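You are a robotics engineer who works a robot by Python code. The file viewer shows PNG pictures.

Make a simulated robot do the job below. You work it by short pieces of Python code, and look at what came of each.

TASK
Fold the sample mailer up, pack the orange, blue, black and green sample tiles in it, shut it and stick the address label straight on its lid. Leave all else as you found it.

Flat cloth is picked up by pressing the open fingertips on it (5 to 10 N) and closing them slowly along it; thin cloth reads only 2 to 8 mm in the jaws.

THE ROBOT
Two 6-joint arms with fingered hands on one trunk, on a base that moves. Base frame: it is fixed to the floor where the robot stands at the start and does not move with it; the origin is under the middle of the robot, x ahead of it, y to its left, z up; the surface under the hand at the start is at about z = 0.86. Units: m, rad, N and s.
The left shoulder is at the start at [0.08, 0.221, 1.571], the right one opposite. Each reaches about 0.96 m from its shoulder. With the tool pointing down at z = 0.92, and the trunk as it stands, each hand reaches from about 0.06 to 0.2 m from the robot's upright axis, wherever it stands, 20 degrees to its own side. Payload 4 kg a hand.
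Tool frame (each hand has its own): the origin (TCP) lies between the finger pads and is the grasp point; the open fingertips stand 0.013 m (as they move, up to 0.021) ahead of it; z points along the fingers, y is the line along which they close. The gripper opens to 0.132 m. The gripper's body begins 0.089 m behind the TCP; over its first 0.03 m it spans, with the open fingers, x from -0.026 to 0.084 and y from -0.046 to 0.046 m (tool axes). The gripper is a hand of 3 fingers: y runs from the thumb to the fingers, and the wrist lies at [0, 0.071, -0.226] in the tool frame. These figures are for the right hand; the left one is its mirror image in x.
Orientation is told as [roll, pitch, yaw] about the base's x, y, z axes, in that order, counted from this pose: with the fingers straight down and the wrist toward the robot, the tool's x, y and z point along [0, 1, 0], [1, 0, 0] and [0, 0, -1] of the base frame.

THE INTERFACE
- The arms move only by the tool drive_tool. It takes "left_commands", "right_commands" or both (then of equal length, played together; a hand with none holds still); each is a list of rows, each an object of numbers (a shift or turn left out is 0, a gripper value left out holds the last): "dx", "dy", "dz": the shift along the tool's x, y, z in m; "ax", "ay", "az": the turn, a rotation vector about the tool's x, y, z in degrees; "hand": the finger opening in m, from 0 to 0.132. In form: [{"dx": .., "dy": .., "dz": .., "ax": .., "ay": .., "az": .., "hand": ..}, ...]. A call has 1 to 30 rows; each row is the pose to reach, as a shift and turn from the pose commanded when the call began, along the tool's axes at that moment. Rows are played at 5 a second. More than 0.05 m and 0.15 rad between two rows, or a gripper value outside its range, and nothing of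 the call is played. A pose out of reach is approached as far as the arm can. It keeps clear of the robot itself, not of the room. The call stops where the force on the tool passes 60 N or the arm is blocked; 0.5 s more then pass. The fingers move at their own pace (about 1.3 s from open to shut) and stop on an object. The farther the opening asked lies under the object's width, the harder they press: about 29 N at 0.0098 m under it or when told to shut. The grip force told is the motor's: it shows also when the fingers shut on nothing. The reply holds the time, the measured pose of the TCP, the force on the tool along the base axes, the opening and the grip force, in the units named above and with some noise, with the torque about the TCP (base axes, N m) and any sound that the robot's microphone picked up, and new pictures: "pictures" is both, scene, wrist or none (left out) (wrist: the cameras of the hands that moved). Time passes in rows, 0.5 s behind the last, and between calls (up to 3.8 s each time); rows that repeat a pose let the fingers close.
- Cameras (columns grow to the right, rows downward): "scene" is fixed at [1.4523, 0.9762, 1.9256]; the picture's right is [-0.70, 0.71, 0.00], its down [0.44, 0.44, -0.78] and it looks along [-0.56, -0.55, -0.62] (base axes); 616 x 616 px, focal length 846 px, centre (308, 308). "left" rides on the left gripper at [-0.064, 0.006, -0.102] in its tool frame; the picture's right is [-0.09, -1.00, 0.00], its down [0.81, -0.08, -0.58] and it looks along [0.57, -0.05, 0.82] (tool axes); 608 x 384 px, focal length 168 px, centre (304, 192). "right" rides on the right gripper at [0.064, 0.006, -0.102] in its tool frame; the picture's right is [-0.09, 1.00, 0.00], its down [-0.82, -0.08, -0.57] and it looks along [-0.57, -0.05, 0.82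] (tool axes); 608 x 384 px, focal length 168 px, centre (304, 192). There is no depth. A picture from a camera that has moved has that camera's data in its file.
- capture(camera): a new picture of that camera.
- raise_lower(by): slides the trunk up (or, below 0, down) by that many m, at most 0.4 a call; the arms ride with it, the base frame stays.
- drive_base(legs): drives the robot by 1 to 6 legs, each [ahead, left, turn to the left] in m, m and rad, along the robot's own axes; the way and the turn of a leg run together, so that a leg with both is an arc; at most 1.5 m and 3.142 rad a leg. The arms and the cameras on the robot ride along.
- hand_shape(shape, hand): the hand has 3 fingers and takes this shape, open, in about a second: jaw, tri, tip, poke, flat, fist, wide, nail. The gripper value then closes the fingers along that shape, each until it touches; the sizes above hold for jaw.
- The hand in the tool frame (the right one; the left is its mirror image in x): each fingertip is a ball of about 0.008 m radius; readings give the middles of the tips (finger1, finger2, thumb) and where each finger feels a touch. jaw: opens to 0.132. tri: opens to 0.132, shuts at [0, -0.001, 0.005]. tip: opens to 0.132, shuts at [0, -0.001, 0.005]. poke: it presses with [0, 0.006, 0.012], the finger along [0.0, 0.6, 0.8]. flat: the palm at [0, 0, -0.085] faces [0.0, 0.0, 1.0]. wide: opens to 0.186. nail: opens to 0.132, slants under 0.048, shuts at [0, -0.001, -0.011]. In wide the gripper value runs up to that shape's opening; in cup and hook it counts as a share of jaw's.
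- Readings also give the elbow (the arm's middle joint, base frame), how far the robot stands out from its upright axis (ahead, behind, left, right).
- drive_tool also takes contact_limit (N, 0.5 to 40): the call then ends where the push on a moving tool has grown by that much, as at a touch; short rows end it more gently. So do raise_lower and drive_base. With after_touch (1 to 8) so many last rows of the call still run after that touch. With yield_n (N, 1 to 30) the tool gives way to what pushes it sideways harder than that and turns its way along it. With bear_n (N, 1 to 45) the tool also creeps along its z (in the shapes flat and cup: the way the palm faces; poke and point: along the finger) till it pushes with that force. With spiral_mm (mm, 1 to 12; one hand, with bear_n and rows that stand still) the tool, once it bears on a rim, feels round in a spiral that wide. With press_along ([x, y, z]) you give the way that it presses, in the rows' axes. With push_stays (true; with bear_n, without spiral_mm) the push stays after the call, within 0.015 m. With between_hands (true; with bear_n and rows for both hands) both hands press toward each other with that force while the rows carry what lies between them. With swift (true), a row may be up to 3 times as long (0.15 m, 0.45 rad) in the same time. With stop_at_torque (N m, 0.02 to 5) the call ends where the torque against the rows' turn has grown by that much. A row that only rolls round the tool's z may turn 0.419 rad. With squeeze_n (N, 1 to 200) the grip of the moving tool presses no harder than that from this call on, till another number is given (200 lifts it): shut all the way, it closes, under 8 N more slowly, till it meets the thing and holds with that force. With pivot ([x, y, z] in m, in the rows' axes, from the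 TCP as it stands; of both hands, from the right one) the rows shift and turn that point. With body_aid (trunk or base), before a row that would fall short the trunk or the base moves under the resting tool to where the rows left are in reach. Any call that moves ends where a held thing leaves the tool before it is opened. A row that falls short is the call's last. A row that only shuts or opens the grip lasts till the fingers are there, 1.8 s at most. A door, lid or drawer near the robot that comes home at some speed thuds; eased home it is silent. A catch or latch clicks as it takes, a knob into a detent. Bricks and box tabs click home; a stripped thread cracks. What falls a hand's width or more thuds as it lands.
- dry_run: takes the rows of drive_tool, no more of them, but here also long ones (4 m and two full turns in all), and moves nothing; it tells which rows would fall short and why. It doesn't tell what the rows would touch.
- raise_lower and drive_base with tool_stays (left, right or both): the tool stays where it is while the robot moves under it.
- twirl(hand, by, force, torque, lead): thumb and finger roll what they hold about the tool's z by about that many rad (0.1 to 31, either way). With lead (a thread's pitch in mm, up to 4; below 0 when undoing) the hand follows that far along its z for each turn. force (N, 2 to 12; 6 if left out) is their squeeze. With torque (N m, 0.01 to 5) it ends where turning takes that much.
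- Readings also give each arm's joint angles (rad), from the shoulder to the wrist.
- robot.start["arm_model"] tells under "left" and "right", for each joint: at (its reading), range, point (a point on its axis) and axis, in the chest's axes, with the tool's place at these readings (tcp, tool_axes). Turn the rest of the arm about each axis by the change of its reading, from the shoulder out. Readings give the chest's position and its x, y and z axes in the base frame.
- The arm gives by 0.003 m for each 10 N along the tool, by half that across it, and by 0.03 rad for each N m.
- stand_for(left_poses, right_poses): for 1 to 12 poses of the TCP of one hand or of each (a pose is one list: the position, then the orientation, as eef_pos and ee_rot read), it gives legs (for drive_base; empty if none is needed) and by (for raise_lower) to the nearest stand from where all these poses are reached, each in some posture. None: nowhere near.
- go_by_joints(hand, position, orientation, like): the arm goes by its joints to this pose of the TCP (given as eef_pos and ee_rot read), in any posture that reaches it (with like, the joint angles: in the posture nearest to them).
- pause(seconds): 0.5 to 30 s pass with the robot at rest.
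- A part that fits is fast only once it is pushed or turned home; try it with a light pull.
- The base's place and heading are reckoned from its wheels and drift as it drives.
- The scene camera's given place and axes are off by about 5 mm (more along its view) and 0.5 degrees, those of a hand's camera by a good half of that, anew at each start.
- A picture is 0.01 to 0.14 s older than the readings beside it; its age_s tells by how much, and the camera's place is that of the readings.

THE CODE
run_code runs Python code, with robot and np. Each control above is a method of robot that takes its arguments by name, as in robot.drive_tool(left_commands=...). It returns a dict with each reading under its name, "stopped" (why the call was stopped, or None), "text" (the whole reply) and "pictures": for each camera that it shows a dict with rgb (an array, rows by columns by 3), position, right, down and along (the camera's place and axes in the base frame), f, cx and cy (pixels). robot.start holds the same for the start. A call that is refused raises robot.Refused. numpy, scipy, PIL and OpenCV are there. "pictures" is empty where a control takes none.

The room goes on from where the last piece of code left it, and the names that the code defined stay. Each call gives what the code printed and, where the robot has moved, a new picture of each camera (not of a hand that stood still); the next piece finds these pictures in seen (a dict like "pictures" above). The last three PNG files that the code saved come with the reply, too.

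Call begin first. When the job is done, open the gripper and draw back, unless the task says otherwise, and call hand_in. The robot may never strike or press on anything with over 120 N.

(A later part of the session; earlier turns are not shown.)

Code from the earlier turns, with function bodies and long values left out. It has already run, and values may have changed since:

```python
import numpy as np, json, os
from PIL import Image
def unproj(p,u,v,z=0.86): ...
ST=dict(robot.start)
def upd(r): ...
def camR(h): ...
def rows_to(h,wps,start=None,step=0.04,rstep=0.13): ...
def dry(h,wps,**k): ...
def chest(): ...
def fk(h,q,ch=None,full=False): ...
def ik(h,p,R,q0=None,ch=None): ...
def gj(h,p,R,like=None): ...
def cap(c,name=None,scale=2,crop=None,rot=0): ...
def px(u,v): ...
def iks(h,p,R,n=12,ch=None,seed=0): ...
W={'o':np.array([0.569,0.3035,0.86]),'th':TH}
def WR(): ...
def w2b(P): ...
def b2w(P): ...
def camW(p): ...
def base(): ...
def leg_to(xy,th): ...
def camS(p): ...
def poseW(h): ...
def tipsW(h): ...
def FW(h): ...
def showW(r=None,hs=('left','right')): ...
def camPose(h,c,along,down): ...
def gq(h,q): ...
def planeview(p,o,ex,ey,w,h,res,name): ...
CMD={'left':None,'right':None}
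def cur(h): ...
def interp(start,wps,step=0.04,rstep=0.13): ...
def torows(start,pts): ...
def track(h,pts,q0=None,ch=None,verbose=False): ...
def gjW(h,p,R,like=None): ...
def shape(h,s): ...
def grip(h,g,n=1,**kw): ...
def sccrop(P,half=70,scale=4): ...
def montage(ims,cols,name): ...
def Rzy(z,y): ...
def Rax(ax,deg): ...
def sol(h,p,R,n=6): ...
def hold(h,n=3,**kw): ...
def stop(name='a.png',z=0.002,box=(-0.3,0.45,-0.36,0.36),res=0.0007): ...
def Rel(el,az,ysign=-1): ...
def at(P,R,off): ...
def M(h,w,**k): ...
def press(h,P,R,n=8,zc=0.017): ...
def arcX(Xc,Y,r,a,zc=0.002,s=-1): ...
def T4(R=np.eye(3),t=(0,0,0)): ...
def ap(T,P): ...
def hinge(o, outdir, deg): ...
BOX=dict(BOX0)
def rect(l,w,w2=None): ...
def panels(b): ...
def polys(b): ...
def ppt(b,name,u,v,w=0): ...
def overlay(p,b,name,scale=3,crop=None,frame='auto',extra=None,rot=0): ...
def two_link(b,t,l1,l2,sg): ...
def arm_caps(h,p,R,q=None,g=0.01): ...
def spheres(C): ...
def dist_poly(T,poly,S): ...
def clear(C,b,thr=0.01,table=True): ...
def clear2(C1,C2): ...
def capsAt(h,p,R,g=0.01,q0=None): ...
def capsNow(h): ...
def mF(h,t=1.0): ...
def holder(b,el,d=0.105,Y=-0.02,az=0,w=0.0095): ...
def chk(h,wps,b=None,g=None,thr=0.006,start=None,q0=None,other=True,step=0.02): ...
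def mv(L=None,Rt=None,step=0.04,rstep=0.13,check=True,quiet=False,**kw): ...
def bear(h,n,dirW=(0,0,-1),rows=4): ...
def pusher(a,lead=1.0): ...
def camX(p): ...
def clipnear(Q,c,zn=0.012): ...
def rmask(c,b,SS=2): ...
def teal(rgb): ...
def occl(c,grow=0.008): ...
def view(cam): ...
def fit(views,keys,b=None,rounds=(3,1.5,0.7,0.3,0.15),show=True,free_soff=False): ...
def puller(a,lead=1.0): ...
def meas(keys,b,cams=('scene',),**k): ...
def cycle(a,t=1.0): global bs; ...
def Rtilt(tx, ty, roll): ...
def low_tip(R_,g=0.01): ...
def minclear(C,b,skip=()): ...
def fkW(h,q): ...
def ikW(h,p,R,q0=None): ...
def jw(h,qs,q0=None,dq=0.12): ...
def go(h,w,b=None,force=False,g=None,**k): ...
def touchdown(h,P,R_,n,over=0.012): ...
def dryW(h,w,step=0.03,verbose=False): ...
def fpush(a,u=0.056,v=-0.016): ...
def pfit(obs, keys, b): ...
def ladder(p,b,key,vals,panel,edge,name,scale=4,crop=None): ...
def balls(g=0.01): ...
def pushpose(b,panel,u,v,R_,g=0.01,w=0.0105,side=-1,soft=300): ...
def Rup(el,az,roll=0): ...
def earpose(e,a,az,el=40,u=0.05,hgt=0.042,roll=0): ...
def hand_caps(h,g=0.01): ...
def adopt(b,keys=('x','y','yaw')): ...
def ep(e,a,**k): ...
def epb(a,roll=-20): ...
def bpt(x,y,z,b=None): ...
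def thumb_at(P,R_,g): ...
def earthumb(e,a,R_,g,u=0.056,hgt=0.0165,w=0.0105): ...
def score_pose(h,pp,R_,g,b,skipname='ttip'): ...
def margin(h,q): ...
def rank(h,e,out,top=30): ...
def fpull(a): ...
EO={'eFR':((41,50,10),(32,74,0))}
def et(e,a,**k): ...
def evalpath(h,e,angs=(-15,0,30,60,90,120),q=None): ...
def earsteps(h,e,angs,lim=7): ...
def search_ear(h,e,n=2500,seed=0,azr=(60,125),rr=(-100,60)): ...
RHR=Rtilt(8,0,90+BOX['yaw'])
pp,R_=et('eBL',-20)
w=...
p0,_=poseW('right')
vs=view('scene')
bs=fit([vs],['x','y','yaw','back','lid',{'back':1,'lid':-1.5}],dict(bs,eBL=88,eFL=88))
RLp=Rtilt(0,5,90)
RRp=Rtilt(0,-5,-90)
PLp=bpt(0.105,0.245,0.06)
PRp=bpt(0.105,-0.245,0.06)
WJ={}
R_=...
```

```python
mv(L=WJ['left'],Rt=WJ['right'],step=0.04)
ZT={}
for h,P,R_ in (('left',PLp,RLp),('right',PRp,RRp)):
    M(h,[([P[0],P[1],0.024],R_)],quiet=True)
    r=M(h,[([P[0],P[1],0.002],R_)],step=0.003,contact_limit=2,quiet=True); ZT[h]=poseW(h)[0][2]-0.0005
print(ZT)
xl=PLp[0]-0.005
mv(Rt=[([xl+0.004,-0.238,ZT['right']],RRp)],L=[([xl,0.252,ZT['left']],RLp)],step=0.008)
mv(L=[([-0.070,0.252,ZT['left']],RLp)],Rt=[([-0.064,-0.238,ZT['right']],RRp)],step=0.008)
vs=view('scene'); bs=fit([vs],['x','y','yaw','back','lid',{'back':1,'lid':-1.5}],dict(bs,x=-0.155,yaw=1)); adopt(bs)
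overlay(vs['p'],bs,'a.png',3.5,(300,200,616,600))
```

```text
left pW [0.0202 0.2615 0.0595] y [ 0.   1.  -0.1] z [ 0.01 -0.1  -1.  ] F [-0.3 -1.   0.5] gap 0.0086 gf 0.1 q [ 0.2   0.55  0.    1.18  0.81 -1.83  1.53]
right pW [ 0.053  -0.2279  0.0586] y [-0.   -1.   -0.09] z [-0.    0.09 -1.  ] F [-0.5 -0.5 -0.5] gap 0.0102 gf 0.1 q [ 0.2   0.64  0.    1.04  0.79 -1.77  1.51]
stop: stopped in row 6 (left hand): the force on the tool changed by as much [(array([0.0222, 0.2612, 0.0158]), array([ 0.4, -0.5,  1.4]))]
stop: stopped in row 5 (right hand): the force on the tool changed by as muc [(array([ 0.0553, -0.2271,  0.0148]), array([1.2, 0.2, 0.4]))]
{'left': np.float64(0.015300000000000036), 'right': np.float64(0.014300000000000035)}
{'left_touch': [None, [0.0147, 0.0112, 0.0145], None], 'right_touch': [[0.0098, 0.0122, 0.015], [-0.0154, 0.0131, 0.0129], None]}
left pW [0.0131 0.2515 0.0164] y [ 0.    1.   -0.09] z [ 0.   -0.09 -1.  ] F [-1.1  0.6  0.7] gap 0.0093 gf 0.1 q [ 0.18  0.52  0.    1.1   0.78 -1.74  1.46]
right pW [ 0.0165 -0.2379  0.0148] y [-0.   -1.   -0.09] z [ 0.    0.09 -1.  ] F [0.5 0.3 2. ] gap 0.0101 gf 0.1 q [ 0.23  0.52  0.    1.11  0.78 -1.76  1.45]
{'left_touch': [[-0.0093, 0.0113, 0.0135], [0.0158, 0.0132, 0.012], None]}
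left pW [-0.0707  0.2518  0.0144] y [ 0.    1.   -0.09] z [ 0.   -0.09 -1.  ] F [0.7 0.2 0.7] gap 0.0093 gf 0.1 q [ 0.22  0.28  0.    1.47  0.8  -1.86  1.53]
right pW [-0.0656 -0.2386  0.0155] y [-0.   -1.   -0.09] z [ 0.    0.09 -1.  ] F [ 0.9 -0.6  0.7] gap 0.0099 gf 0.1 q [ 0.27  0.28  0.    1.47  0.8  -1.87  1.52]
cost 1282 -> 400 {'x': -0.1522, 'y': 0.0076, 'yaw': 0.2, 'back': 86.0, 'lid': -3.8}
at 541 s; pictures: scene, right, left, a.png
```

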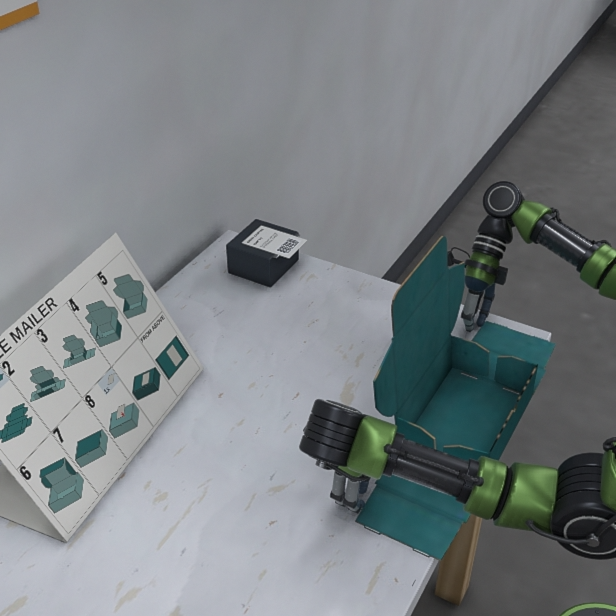

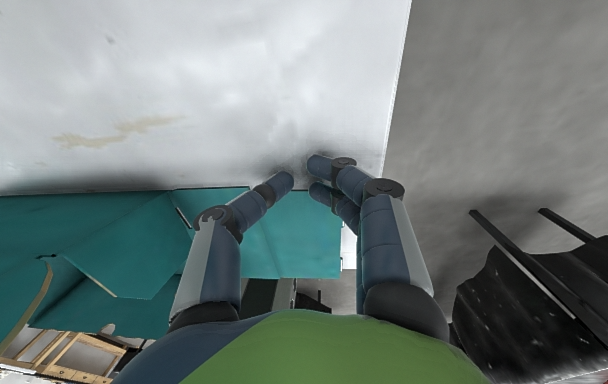

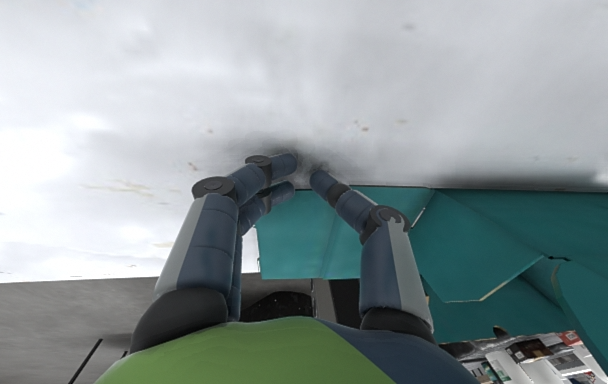

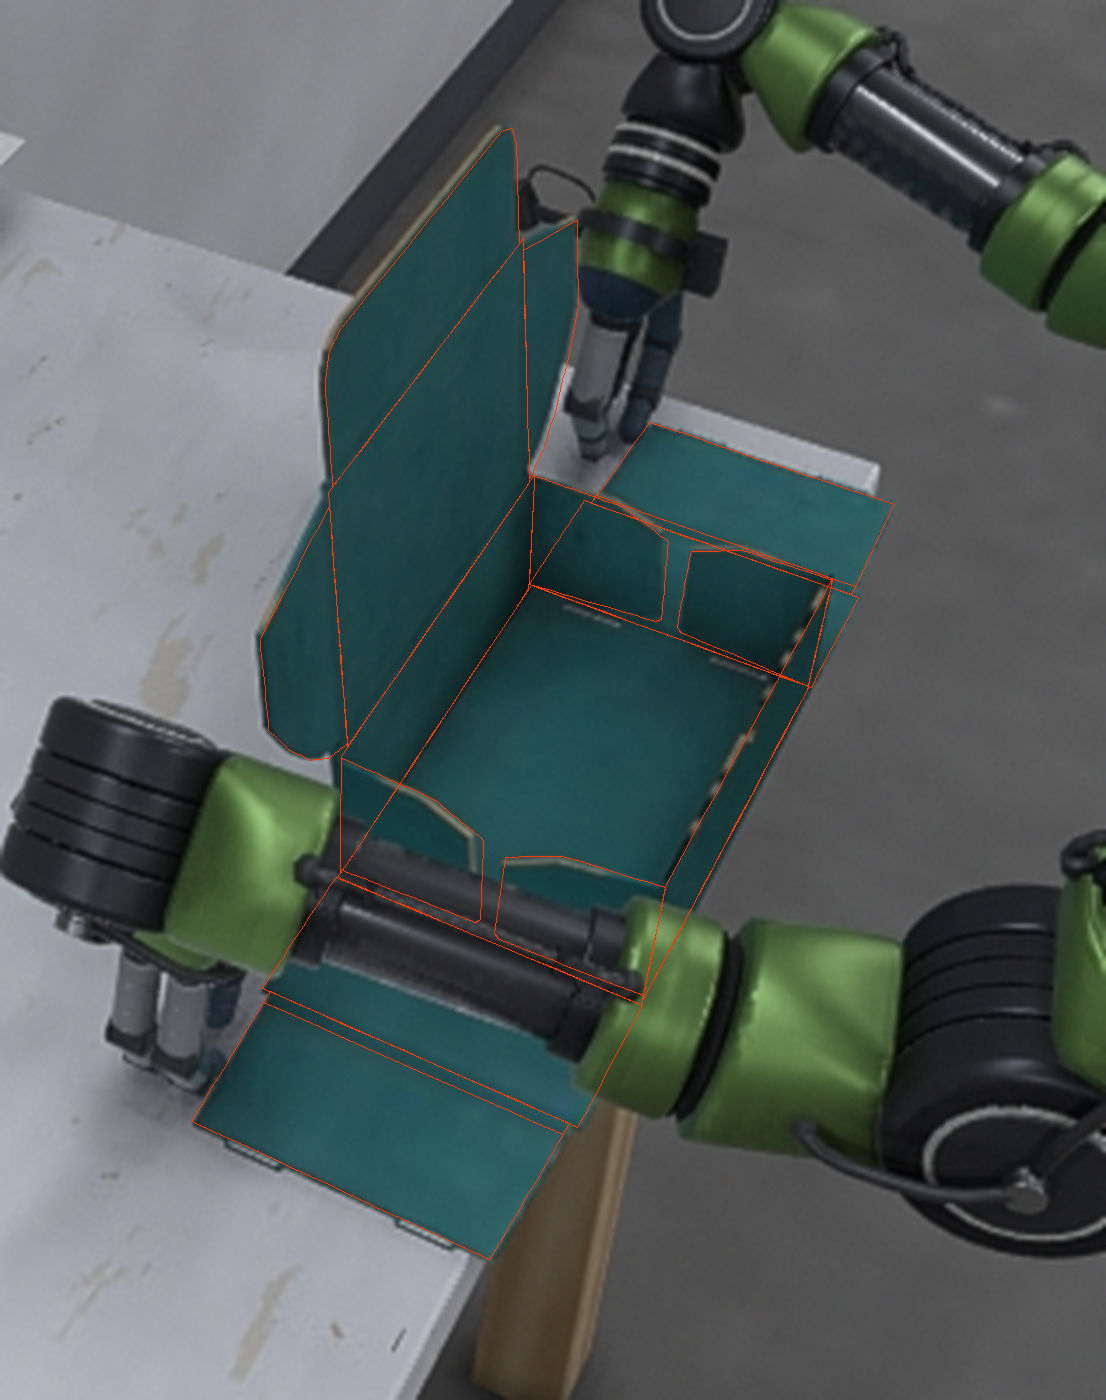

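```python
mv(L=[([-0.078,0.252,ZT['left']],RLp)],Rt=[([-0.070,-0.238,ZT['right']],RRp)],step=0.004,quiet=True)
mv(L=[([-0.07,0.262,0.03],RLp),([-0.07,0.30,0.07],Rtilt(15,8,90))],Rt=[([-0.062,-0.248,0.03],RRp),([-0.07,-0.29,0.07],Rtilt(15,-8,-90))],step=0.02,quiet=True)
vs=view('scene'); bs=fit([vs],['x','y','yaw','back','lid',{'back':1,'lid':-1.5}],dict(bs,x=-0.159)); adopt(bs)
def regcheck():
    out={}
    for h in ('left','right'):
        v=view(h); out[h]=(v,fit([v],['x','y','yaw','z'],BOX))
    return out
o=regcheck()
r=upd(robot.drive_base(legs=[[-0.11,0.0,0.0]])); CMD.update(left=None,right=None); showW(r); print(b2w([*base()[0],0]),base()[1]-W['th'])
o=regcheck()
overlay(o['left'][0]['p'],o['left'][1],'a.png',2.5); overlay(o['right'][0]['p'],o['right'][1],'b.png',2.5)
```

```text
cost 628 -> 423 {'x': -0.1602, 'y': 0.007, 'yaw': 0.6, 'back': 83.3, 'lid': -0.4}
cost 774 -> 495 {'x': -0.163, 'y': 0.0104, 'yaw': 1.0, 'z': -0.0015}
cost 1787 -> 1441 {'x': -0.1624, 'y': 0.0104, 'yaw': 0.4, 'z': -0.003}
left pW [-0.1825  0.2987  0.0692] y [ 0.03  0.99 -0.13] z [ 0.26 -0.13 -0.96] F [ 0.2 -0.5 -0.5] gap 0.0094 gf 0.1 q [ 0.37  0.2   0.    1.71  0.92 -1.89  1.39]
right pW [-0.1817 -0.2917  0.0715] y [ 0.03 -0.99 -0.13] z [ 0.26  0.14 -0.96] F [ 0.  -0.2 -0.2] gap 0.0099 gf 0.0 q [ 0.44  0.2   0.    1.71  0.92 -1.93  1.37]
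[-0.73207019  0.00958971 -0.86      ] 0.018124274369749838
cost 2514 -> 986 {'x': -0.1638, 'y': 0.0104, 'yaw': 0.9, 'z': -0.0009}
cost 1940 -> 980 {'x': -0.1628, 'y': 0.011, 'yaw': 0.4, 'z': -0.0039}
at 546 s; pictures: scene, right, left, a.png, b.png
```

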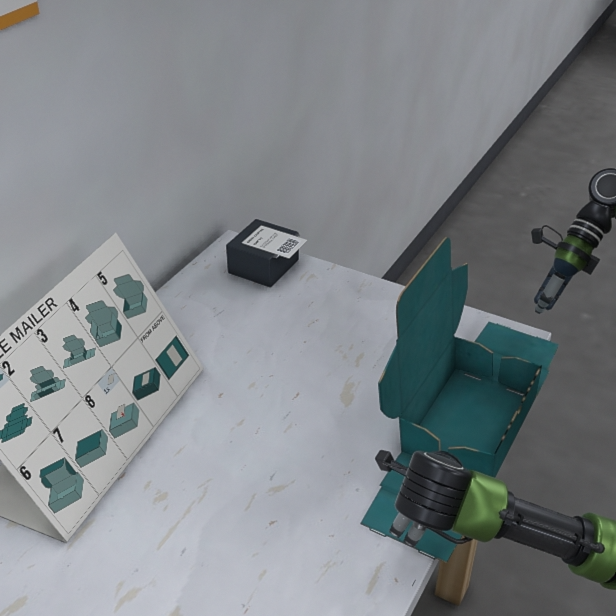

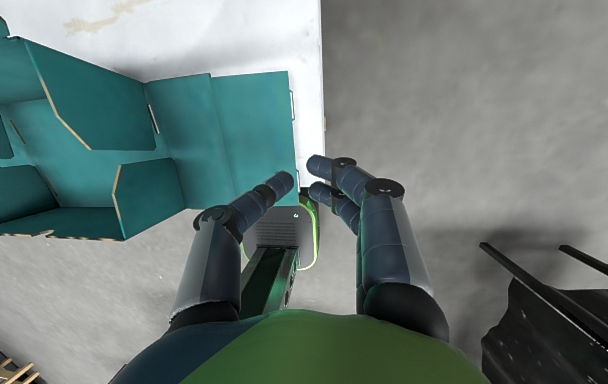

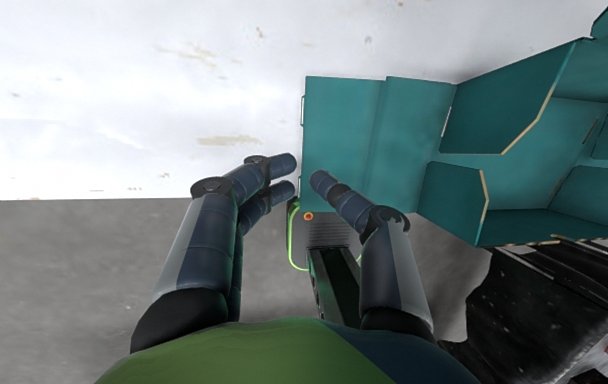

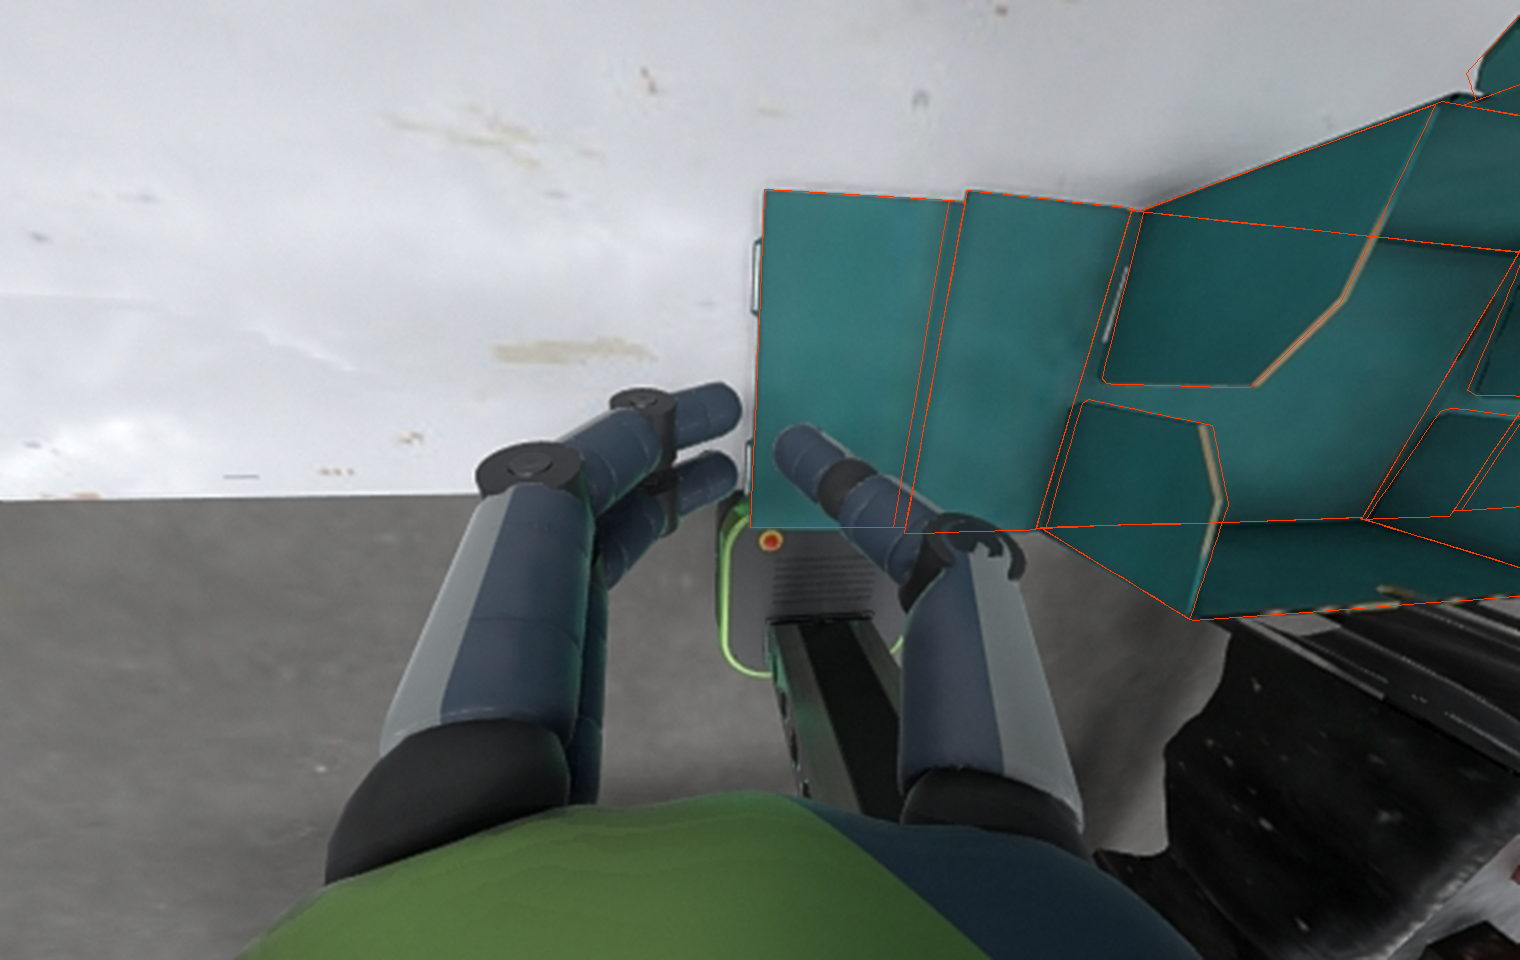

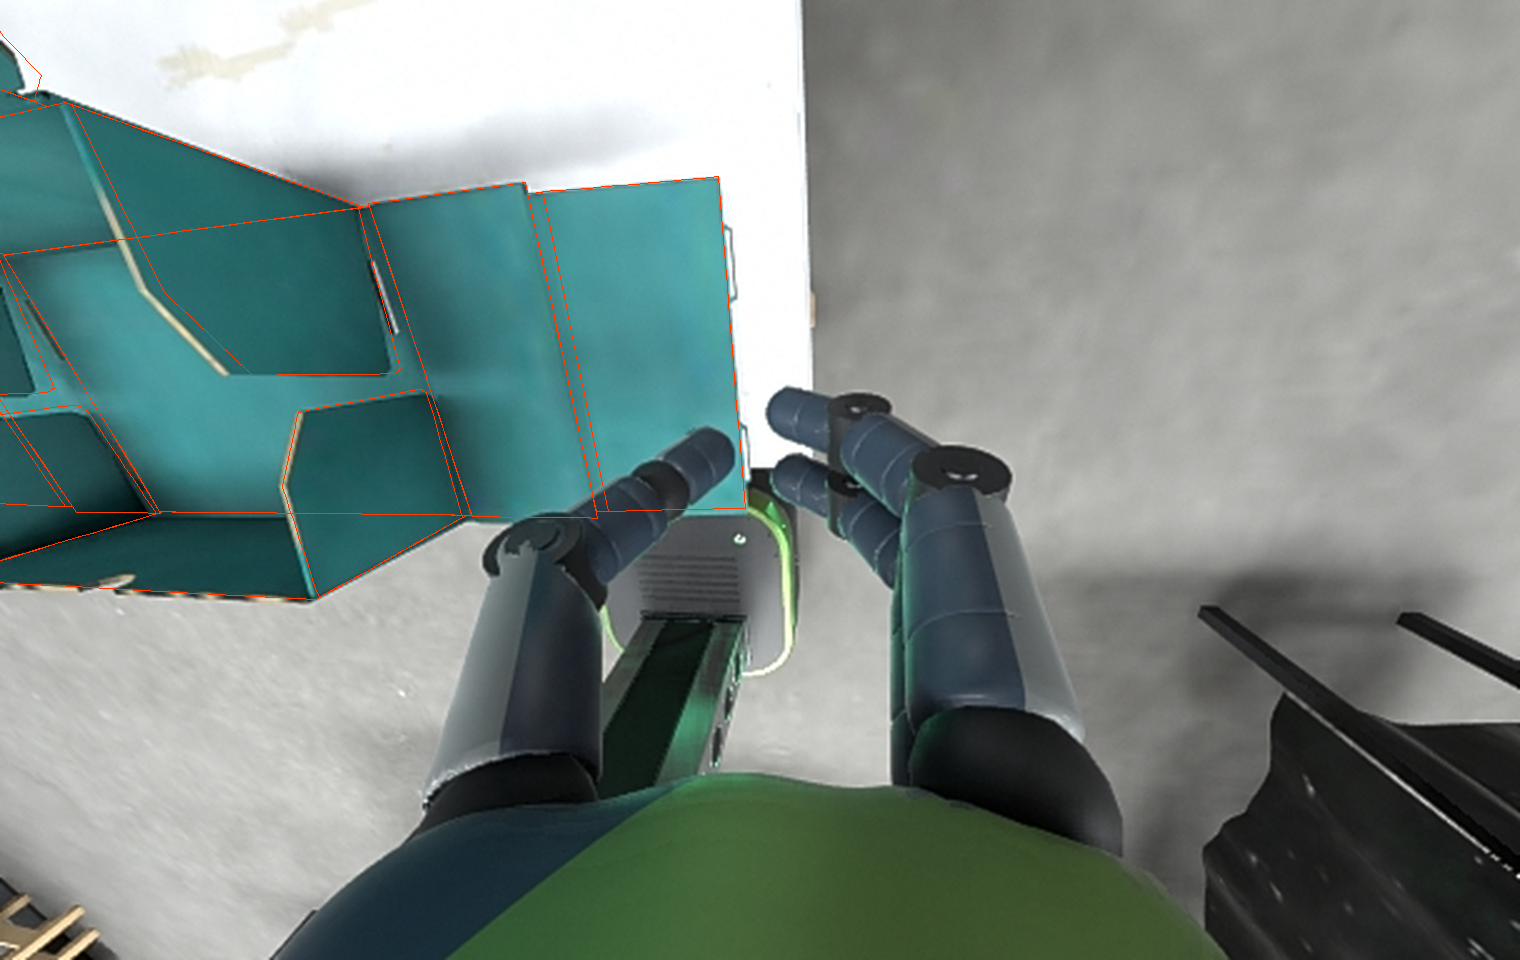

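```python
BOX.update(x=-0.163,y=0.0105,yaw=0.7,back=83.5,lid=-0.5,front=90,eBR=91)
print(unproj(camW(o['left'][0]['p']),480/2.5,493/2.5,0),unproj(camW(o['right'][0]['p']),790/2.5,467/2.5,0))
HS={'left':1,'right':-1}; SN={'left':'L','right':'R'}
def holdpose(h,Yl=0.045,Xl=0.01,tx=14,ty=8,g=0.04):
    s_=HS[h]; R_=Rtilt(tx,s_*ty,s_*90+BOX['yaw']); P=bpt(Xl,s_*Yl,0.0135); P[2]-=low_tip(R_,g)[2]; return P,R_
PHR,RHR=holdpose('right')
CH,q,er=capsAt('right',PHR,RHR,0.04); print(q.round(2),er,clear(CH,BOX,0.02))
def sideA(h,a,u=0.062):
    s_=HS[h]; n=SN[h]; R_=Rel(np.interp(a,[0,90],[25,30]),-s_*np.interp(a,[0,90],[25,50])+BOX['yaw'],s_)
    xl=np.interp(a,[10,45],[-0.061,-0.045]); b=dict(BOX,**{'o'+n:a})
    return pushpose(b,'o'+n,u,-s_*xl,R_,soft=200)
q=[0.2,-0.3,0,1.8,1.2,-1.2,0.4]
for a in (-12,0,15,30,45,60,75,90):
    pp,R_=sideA('left',a); C,q,er=capsAt('left',pp,R_,q0=q); print(a,pp.round(3),q.round(2),round(er,4),clear(C,dict(BOX,oL=max(a,0)),0.008),clear2(C,CH))
```

```text
[-0.220084    0.40611554  0.        ] [-0.2080641  -0.29172857  0.        ]
[-0.15  0.19  0.    1.58  0.79 -1.43  1.65] 2.023332463271372e-09 {'base': ('ftip', 0.003), 'eFR': ('fprox', 0.014), 'eBR': ('fprox', 0.009), 'table': ('ftip', 0.005)}
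-12 [-0.239  0.18  -0.031] [ 0.34 -0.21  0.    1.53  1.26 -1.45  0.06] 0.0 {'oL': ('fmid', 0.002), 'sL': ('fmid', 0.001), 'iL': ('fmid', 0.001)} ('ttip', 'tmid', 0.18)
0 [-0.238  0.185 -0.018] [ 0.36 -0.22  0.    1.57  1.25 -1.48  0.09] 0.0 {'oL': ('ftip', -0.006), 'sL': ('fmid', -0.009), 'iL': ('fmid', -0.01)} ('tmid', 'tprox', 0.178)
15 [-0.234  0.19   0.   ] [ 0.39 -0.18  0.    1.6   1.22 -1.6   0.13] 0.0 {'oL': ('ftip', -0.001), 'sL': ('fmid', -0.003), 'iL': ('fmid', -0.007)} ('ttip', 'tprox', 0.174)
30 [-0.222  0.192  0.02 ] [ 0.39 -0.12  0.    1.61  1.21 -1.69  0.18] 0.0 {'oL': ('tmid', -0.007), 'sL': ('ftip', 0.002), 'iL': ('fprox', -0.002)} ('ttip', 'tprox', 0.166)
45 [-0.21   0.189  0.036] [ 0.37 -0.06  0.    1.61  1.2  -1.77  0.22] 0.0 {'oL': ('tmid', -0.009), 'sL': ('tmid', 0.002)} ('ttip', 'tprox', 0.156)
60 [-0.207  0.18   0.05 ] [ 0.35 -0.02  0.    1.62  1.19 -1.83  0.25] 0.0 {'oL': ('tmid', -0.005), 'sL': ('tmid', -0.002), 'iL': ('tmid', 0.003)} ('ttip', 'tprox', 0.145)
75 [-0.205  0.167  0.059] [ 0.32  0.01  0.    1.62  1.19 -1.89  0.28] 0.0 {'oL': ('tmid', -0.001), 'sL': ('tmid', 0.001), 'iL': ('tmid', 0.004)} ('ttip', 'tprox', 0.131)
90 [-0.203  0.151  0.065] [ 0.28  0.04  0.    1.61  1.18 -1.93  0.29] 0.0 {'front': ('tmid', 0.008), 'eFL': ('ttip', 0.003), 'oL': ('ttip', 0.001), 'sL': ('tmid', 0.005)} ('ttip', 'tprox', 0.115)
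at 546 s; pictures: none, as the robot has not moved
```

```python
PHR,RHR=holdpose('right',Yl=0.035)
w=[([-0.18,-0.25,0.12],Rtilt(22,-8,-90),0.04),([-0.17,-0.07,0.12],Rtilt(20,-8,-90)),(PHR+[-0.008,0,0.05],Rtilt(17,-8,-90)),(PHR+[0,0,0.018],RHR)]
go('right',w,step=0.03)
touchdown('right',PHR,RHR,25)
def sideA(h,a,u=0.062):
    s_=HS[h]; n=SN[h]; R_=Rel(np.interp(a,[0,90],[24,30]),-s_*np.interp(a,[0,20,55,90],[15,25,48,52])+BOX['yaw'],s_)
    xl=np.interp(a,[12,45],[-0.064,-0.05]); b=dict(BOX,**{'o'+n:a})
    return pushpose(b,'o'+n,u,-s_*xl,R_,soft=200)
pp,R_=sideA('left',-14)
w=[([-0.24,0.26,0.07],Rel(40,-10,1),0.01),([-0.275,0.20,0.03],Rel(28,-12,1)),(pp+[-0.03,0,0],R_),(pp,R_)]
ok,q=chk('left',w); ok2=dryW('left',w)
for a in (-14,0,15,30,45,60,75,90):
    pp,R_=sideA('left',a); C,q,er=capsAt('left',pp,R_,q0=q); print(a,pp.round(3),q.round(2),round(er,4),clear(C,dict(BOX,oL=max(a,0)),0.003))
```

```text
right ikerr 0.0 jump 0.07 qend [-0.18  0.2   0.    1.62  0.78 -1.45  1.7 ] hits {} other ('tprox', 'tprox', 0.215)
right pW [-0.1528 -0.0228  0.0415] y [ 0.05 -0.99 -0.12] z [ 0.24  0.13 -0.96] F [ 0.2 -0.5 -0.4] gap 0.0398 gf 0.1 q [-0.18  0.2   0.    1.64  0.78 -1.45  1.7 ]
stop: stopped in row 5 (right hand): the force on the tool changed by as muc [(array([-0.1528, -0.0246,  0.0241]), array([ 0.1, -0.4,  1.1]))]
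right pW [-0.1529 -0.0239  0.0225] y [ 0.05 -0.99 -0.11] z [ 0.24  0.12 -0.96] F [-2.  -4.7 24.4] gap 0.0403 gf 0.1 q [-0.18  0.2   0.    1.57  0.76 -1.42  1.66]
left ikerr 0.0 jump 0.12 qend [ 0.26 -0.29  0.    1.57  1.34 -1.2   0.08] hits {'oL': ('fmid', 0.005, '18/18')} other ('tmid', 'tmid', 0.166)
left hand would fall short: row 8, 9, 10, 11 (row 8: the arm would meet the robot's body; short by 0.013 m and 0.035 rad; another posture of the arm reaches the last pose; with body_aid the robot look
-14 [-0.241  0.176 -0.033] [ 0.26 -0.29  0.    1.57  1.34 -1.2   0.08] 0.0 {}
0 [-0.24   0.183 -0.018] [ 0.28 -0.3   0.    1.63  1.32 -1.24  0.12] 0.0 {'oL': ('fmid', -0.007), 'sL': ('fmid', -0.006), 'iL': ('fmid', -0.005)}
15 [-0.237  0.189  0.001] [ 0.36 -0.24  0.    1.65  1.25 -1.46  0.16] 0.0 {'oL': ('ftip', -0.001), 'sL': ('fmid', -0.003), 'iL': ('fmid', -0.005)}
30 [-0.226  0.192  0.02 ] [ 0.39 -0.14  0.    1.62  1.22 -1.66  0.18] 0.0 {'oL': ('ttip', -0.004), 'sL': ('ftip', 0.002), 'iL': ('fprox', 0.0)}
45 [-0.216  0.188  0.036] [ 0.39 -0.03  0.    1.57  1.19 -1.84  0.18] 0.0 {'oL': ('tmid', -0.006)}
60 [-0.213  0.179  0.049] [ 0.36  0.03  0.    1.54  1.18 -1.95  0.19] 0.0 {'oL': ('tmid', -0.002), 'sL': ('tmid', 0.002)}
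75 [-0.21   0.166  0.059] [ 0.32  0.04  0.    1.57  1.18 -1.96  0.23] 0.0 {'oL': ('tmid', 0.001)}
90 [-0.208  0.15   0.065] [ 0.28  0.05  0.    1.59  1.18 -1.96  0.27] 0.0 {'oL': ('ttip', 0.001)}
at 553 s; pictures: scene, right
```

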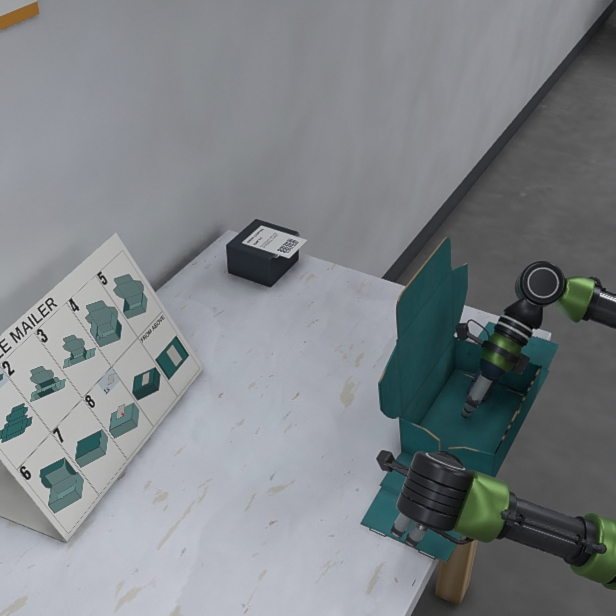

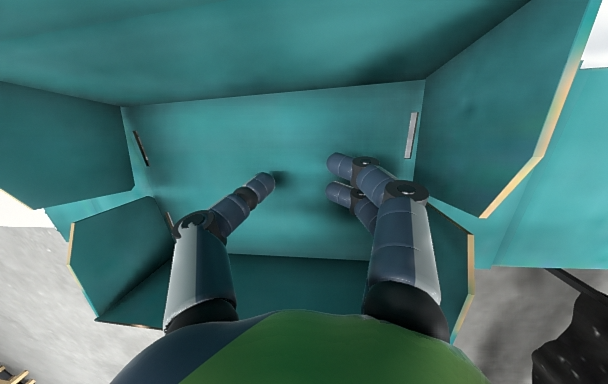

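```python
pp,R_=sideA('left',-15)
w=[([-0.22,0.24,0.06],Rel(40,0,1),0.01),([-0.265,0.18,0.025],Rel(28,3,1)),(pp+[-0.025,0,0],Rel(24,-3,1)),(pp,R_)]
go('left',w,step=0.025)
for a in (-5,5,15,30,45):
    mv(L=[sideA('left',a)],step=0.006,rstep=0.06,quiet=True); print(a,mF('left',0.6))
overlay(cap('right'),dict(BOX,oL=47),'a.png',2.5)
overlay(cap('left'),dict(BOX,oL=47),'b.png',2.5)
```

```text
left ikerr 0.0 jump 0.17 qend [ 0.26 -0.29  0.    1.57  1.34 -1.2   0.08] hits {'oL': ('ftip', 0.006, '14/17')} other ('tprox', 'tprox', 0.15)
{'right_still pressing with': 25, 'right_touch': [None, [-0.0154, 0.0267, 0.014], None]}
left pW [-0.2418  0.1764 -0.0325] y [0.24 0.97 0.01] z [ 0.89 -0.22 -0.41] F [-0.6 -0.7  0.1] gap 0.0094 gf 0.0 q [ 0.25 -0.3   0.    1.59  1.33 -1.19  0.09]
-5 (array([-1.38,  0.29, -0.7 ]), [[-0.0164, 0.0111, 0.0141], None, None])
5 (array([-3.02, -0.84, -1.7 ]), [[-0.0159, 0.0108, 0.0139], None, None])
15 (array([-1.18, -0.5 , -0.01]), [[-0.0074, 0.0173, 0.0159], None, None])
30 (array([-6.81, -0.11, -2.03]), [None, [0.0162, 0.0159, 0.0103], [-0.0075, -0.0232, -0.0057]])
45 (array([-0.8 ,  1.17, -1.52]), [None, None, [-0.0085, -0.0307, -0.0123]])
at 566 s; pictures: scene, right, left, a.png, b.png
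```

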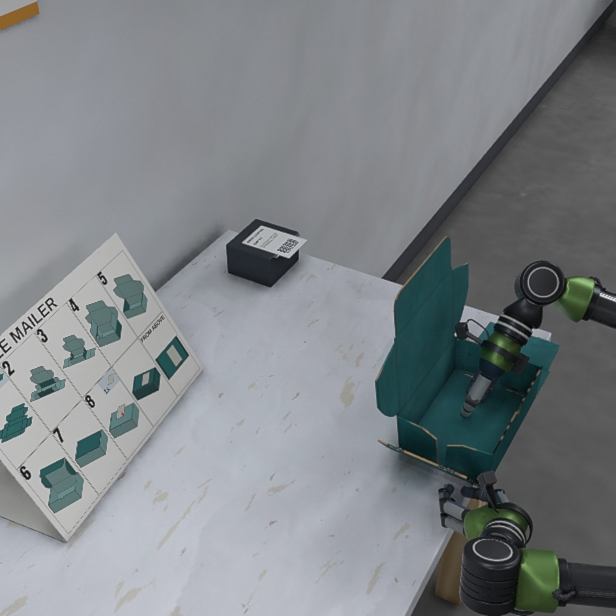

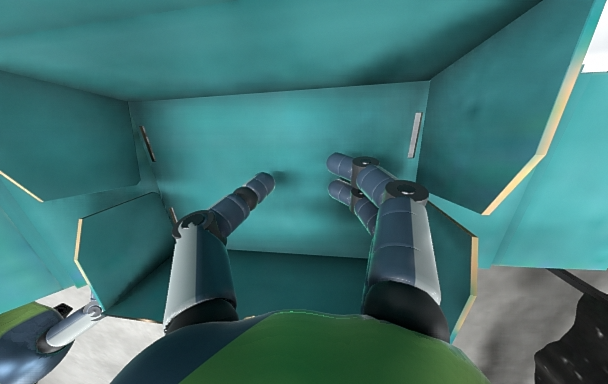

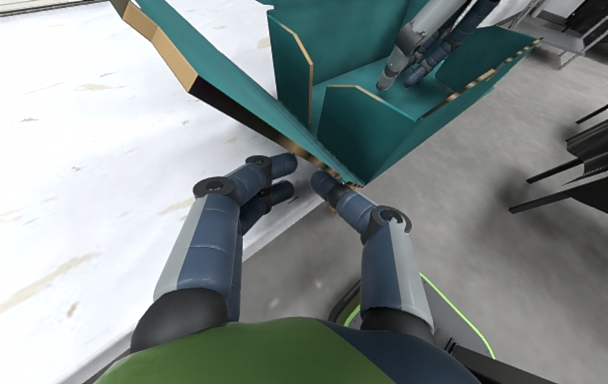

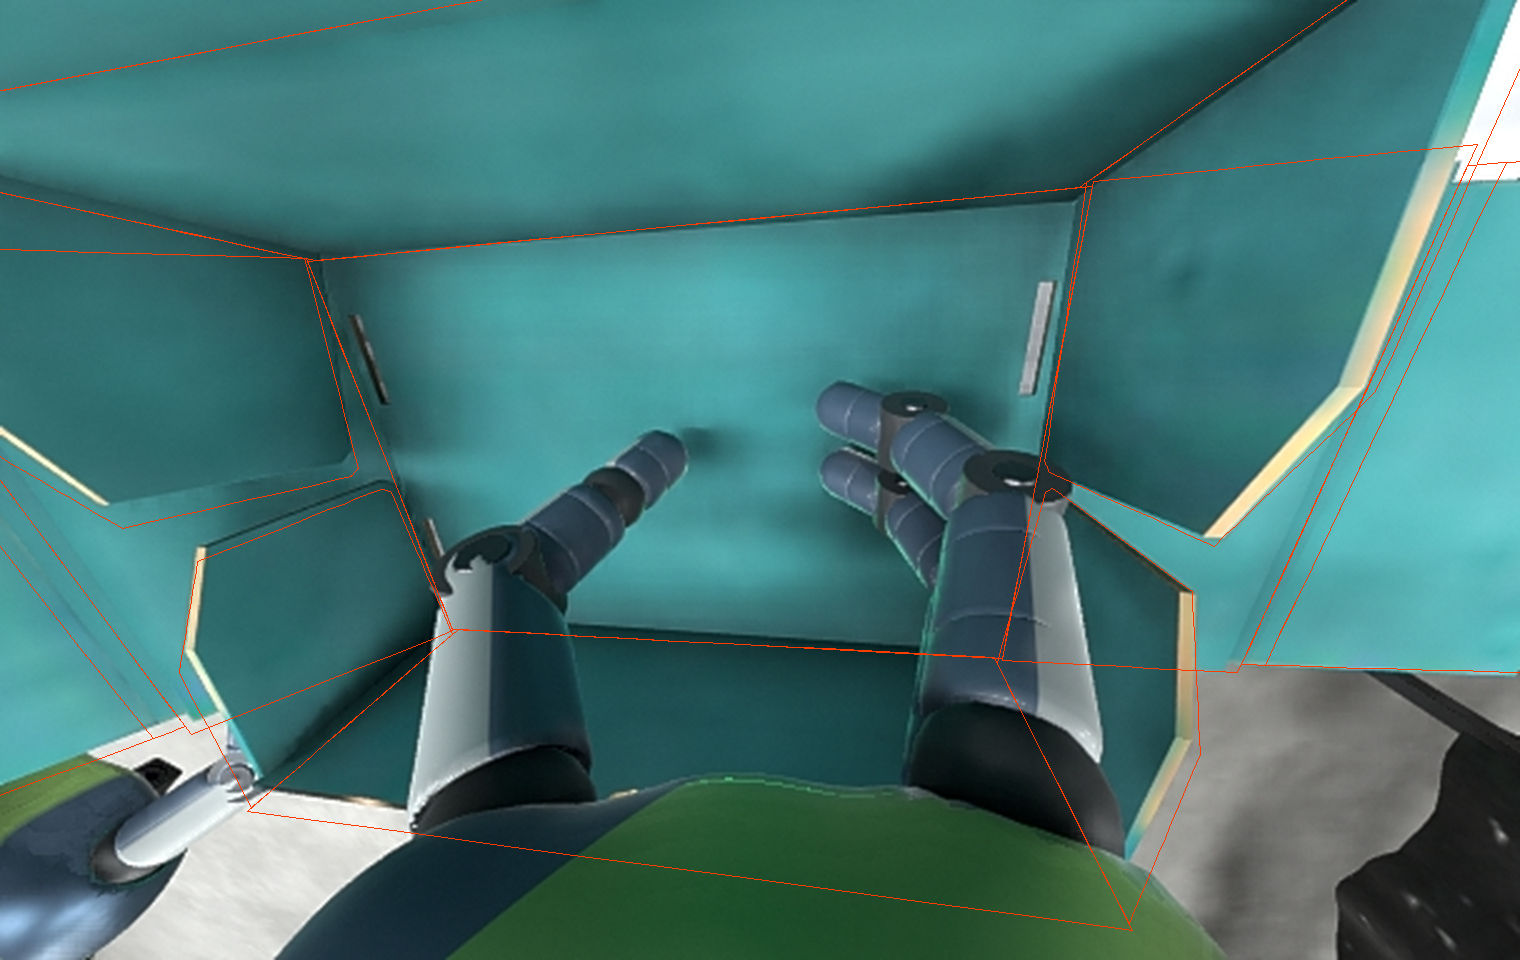

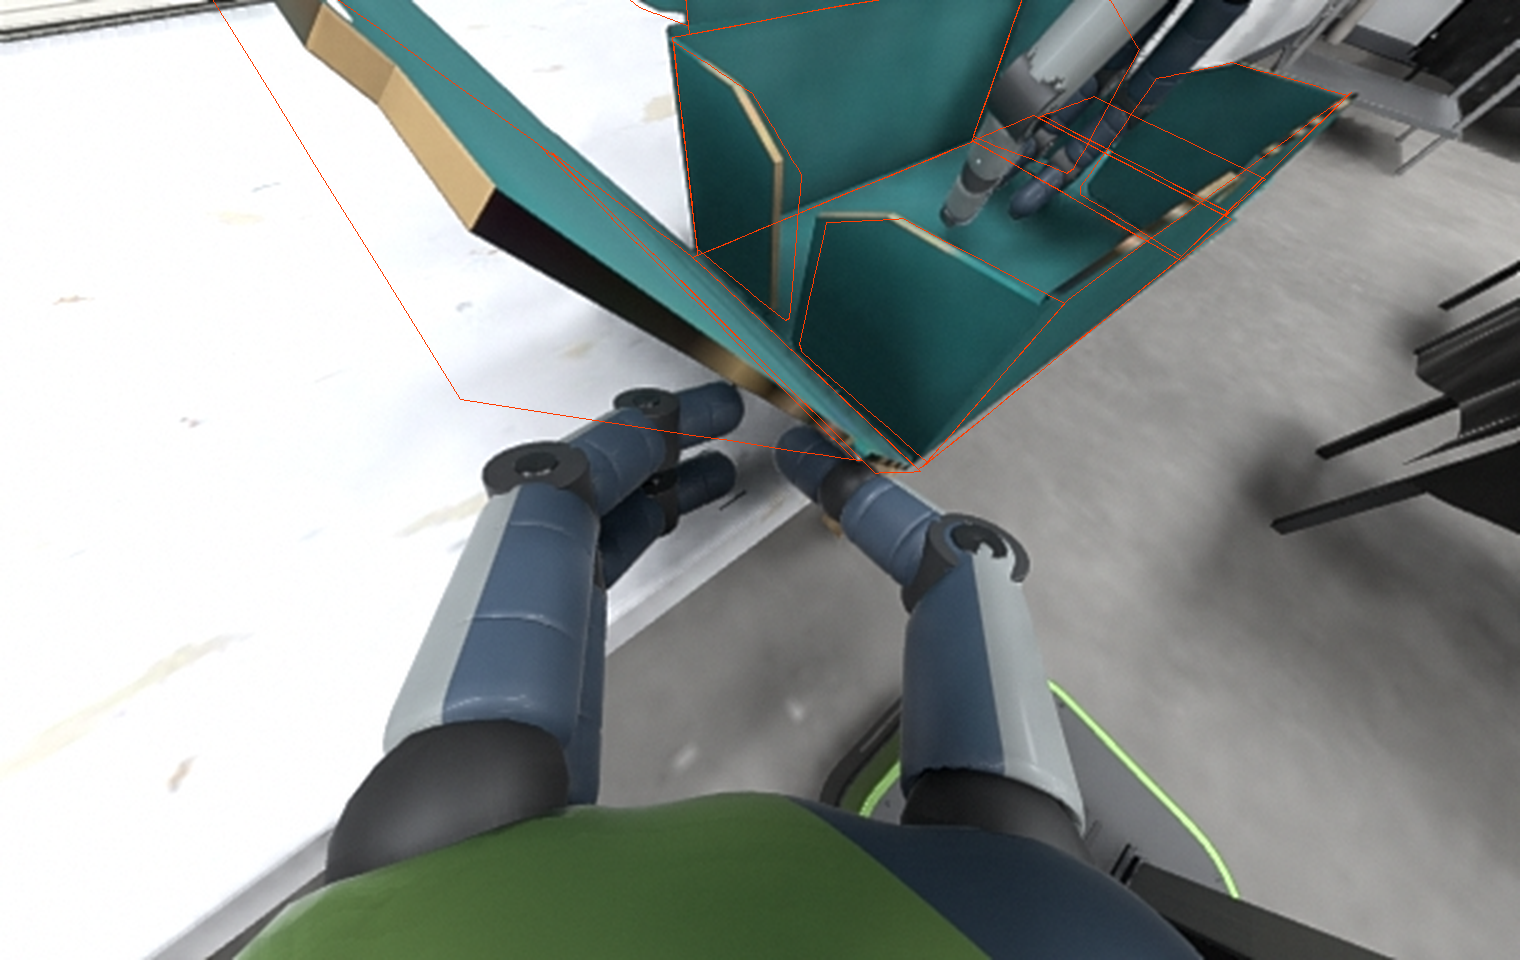

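```python
b=dict(BOX,oL=51)
p=cap('scene'); Image.fromarray(p['rgb']).resize((1232,1232),Image.LANCZOS).save('s.png')
cap('left','l.png'); cap('right','r.png')
showW(ST) if False else None
print(poseW('left'),poseW('right'),FW('left'),FW('right'))
```

```text
(array([-0.21468842,  0.19034538,  0.0335    ]), array([[-0.34339913,  0.65234035,  0.67566938],
       [ 0.29908687,  0.75792023, -0.57974475],
       [-0.89029438,  0.003     , -0.45537558]])) (array([-0.15204445, -0.0214868 ,  0.0246    ]), array([[ 0.96917163,  0.0456117 ,  0.2421279 ],
       [ 0.01660962, -0.99257485,  0.12049602],
       [ 0.24582609, -0.11275967, -0.96273298]])) [-0.96978141  1.39982999 -1.1       ] [-0.77255968  0.2077295  24.9       ]
at 566 s; pictures: s.png, l.png, r.png
```

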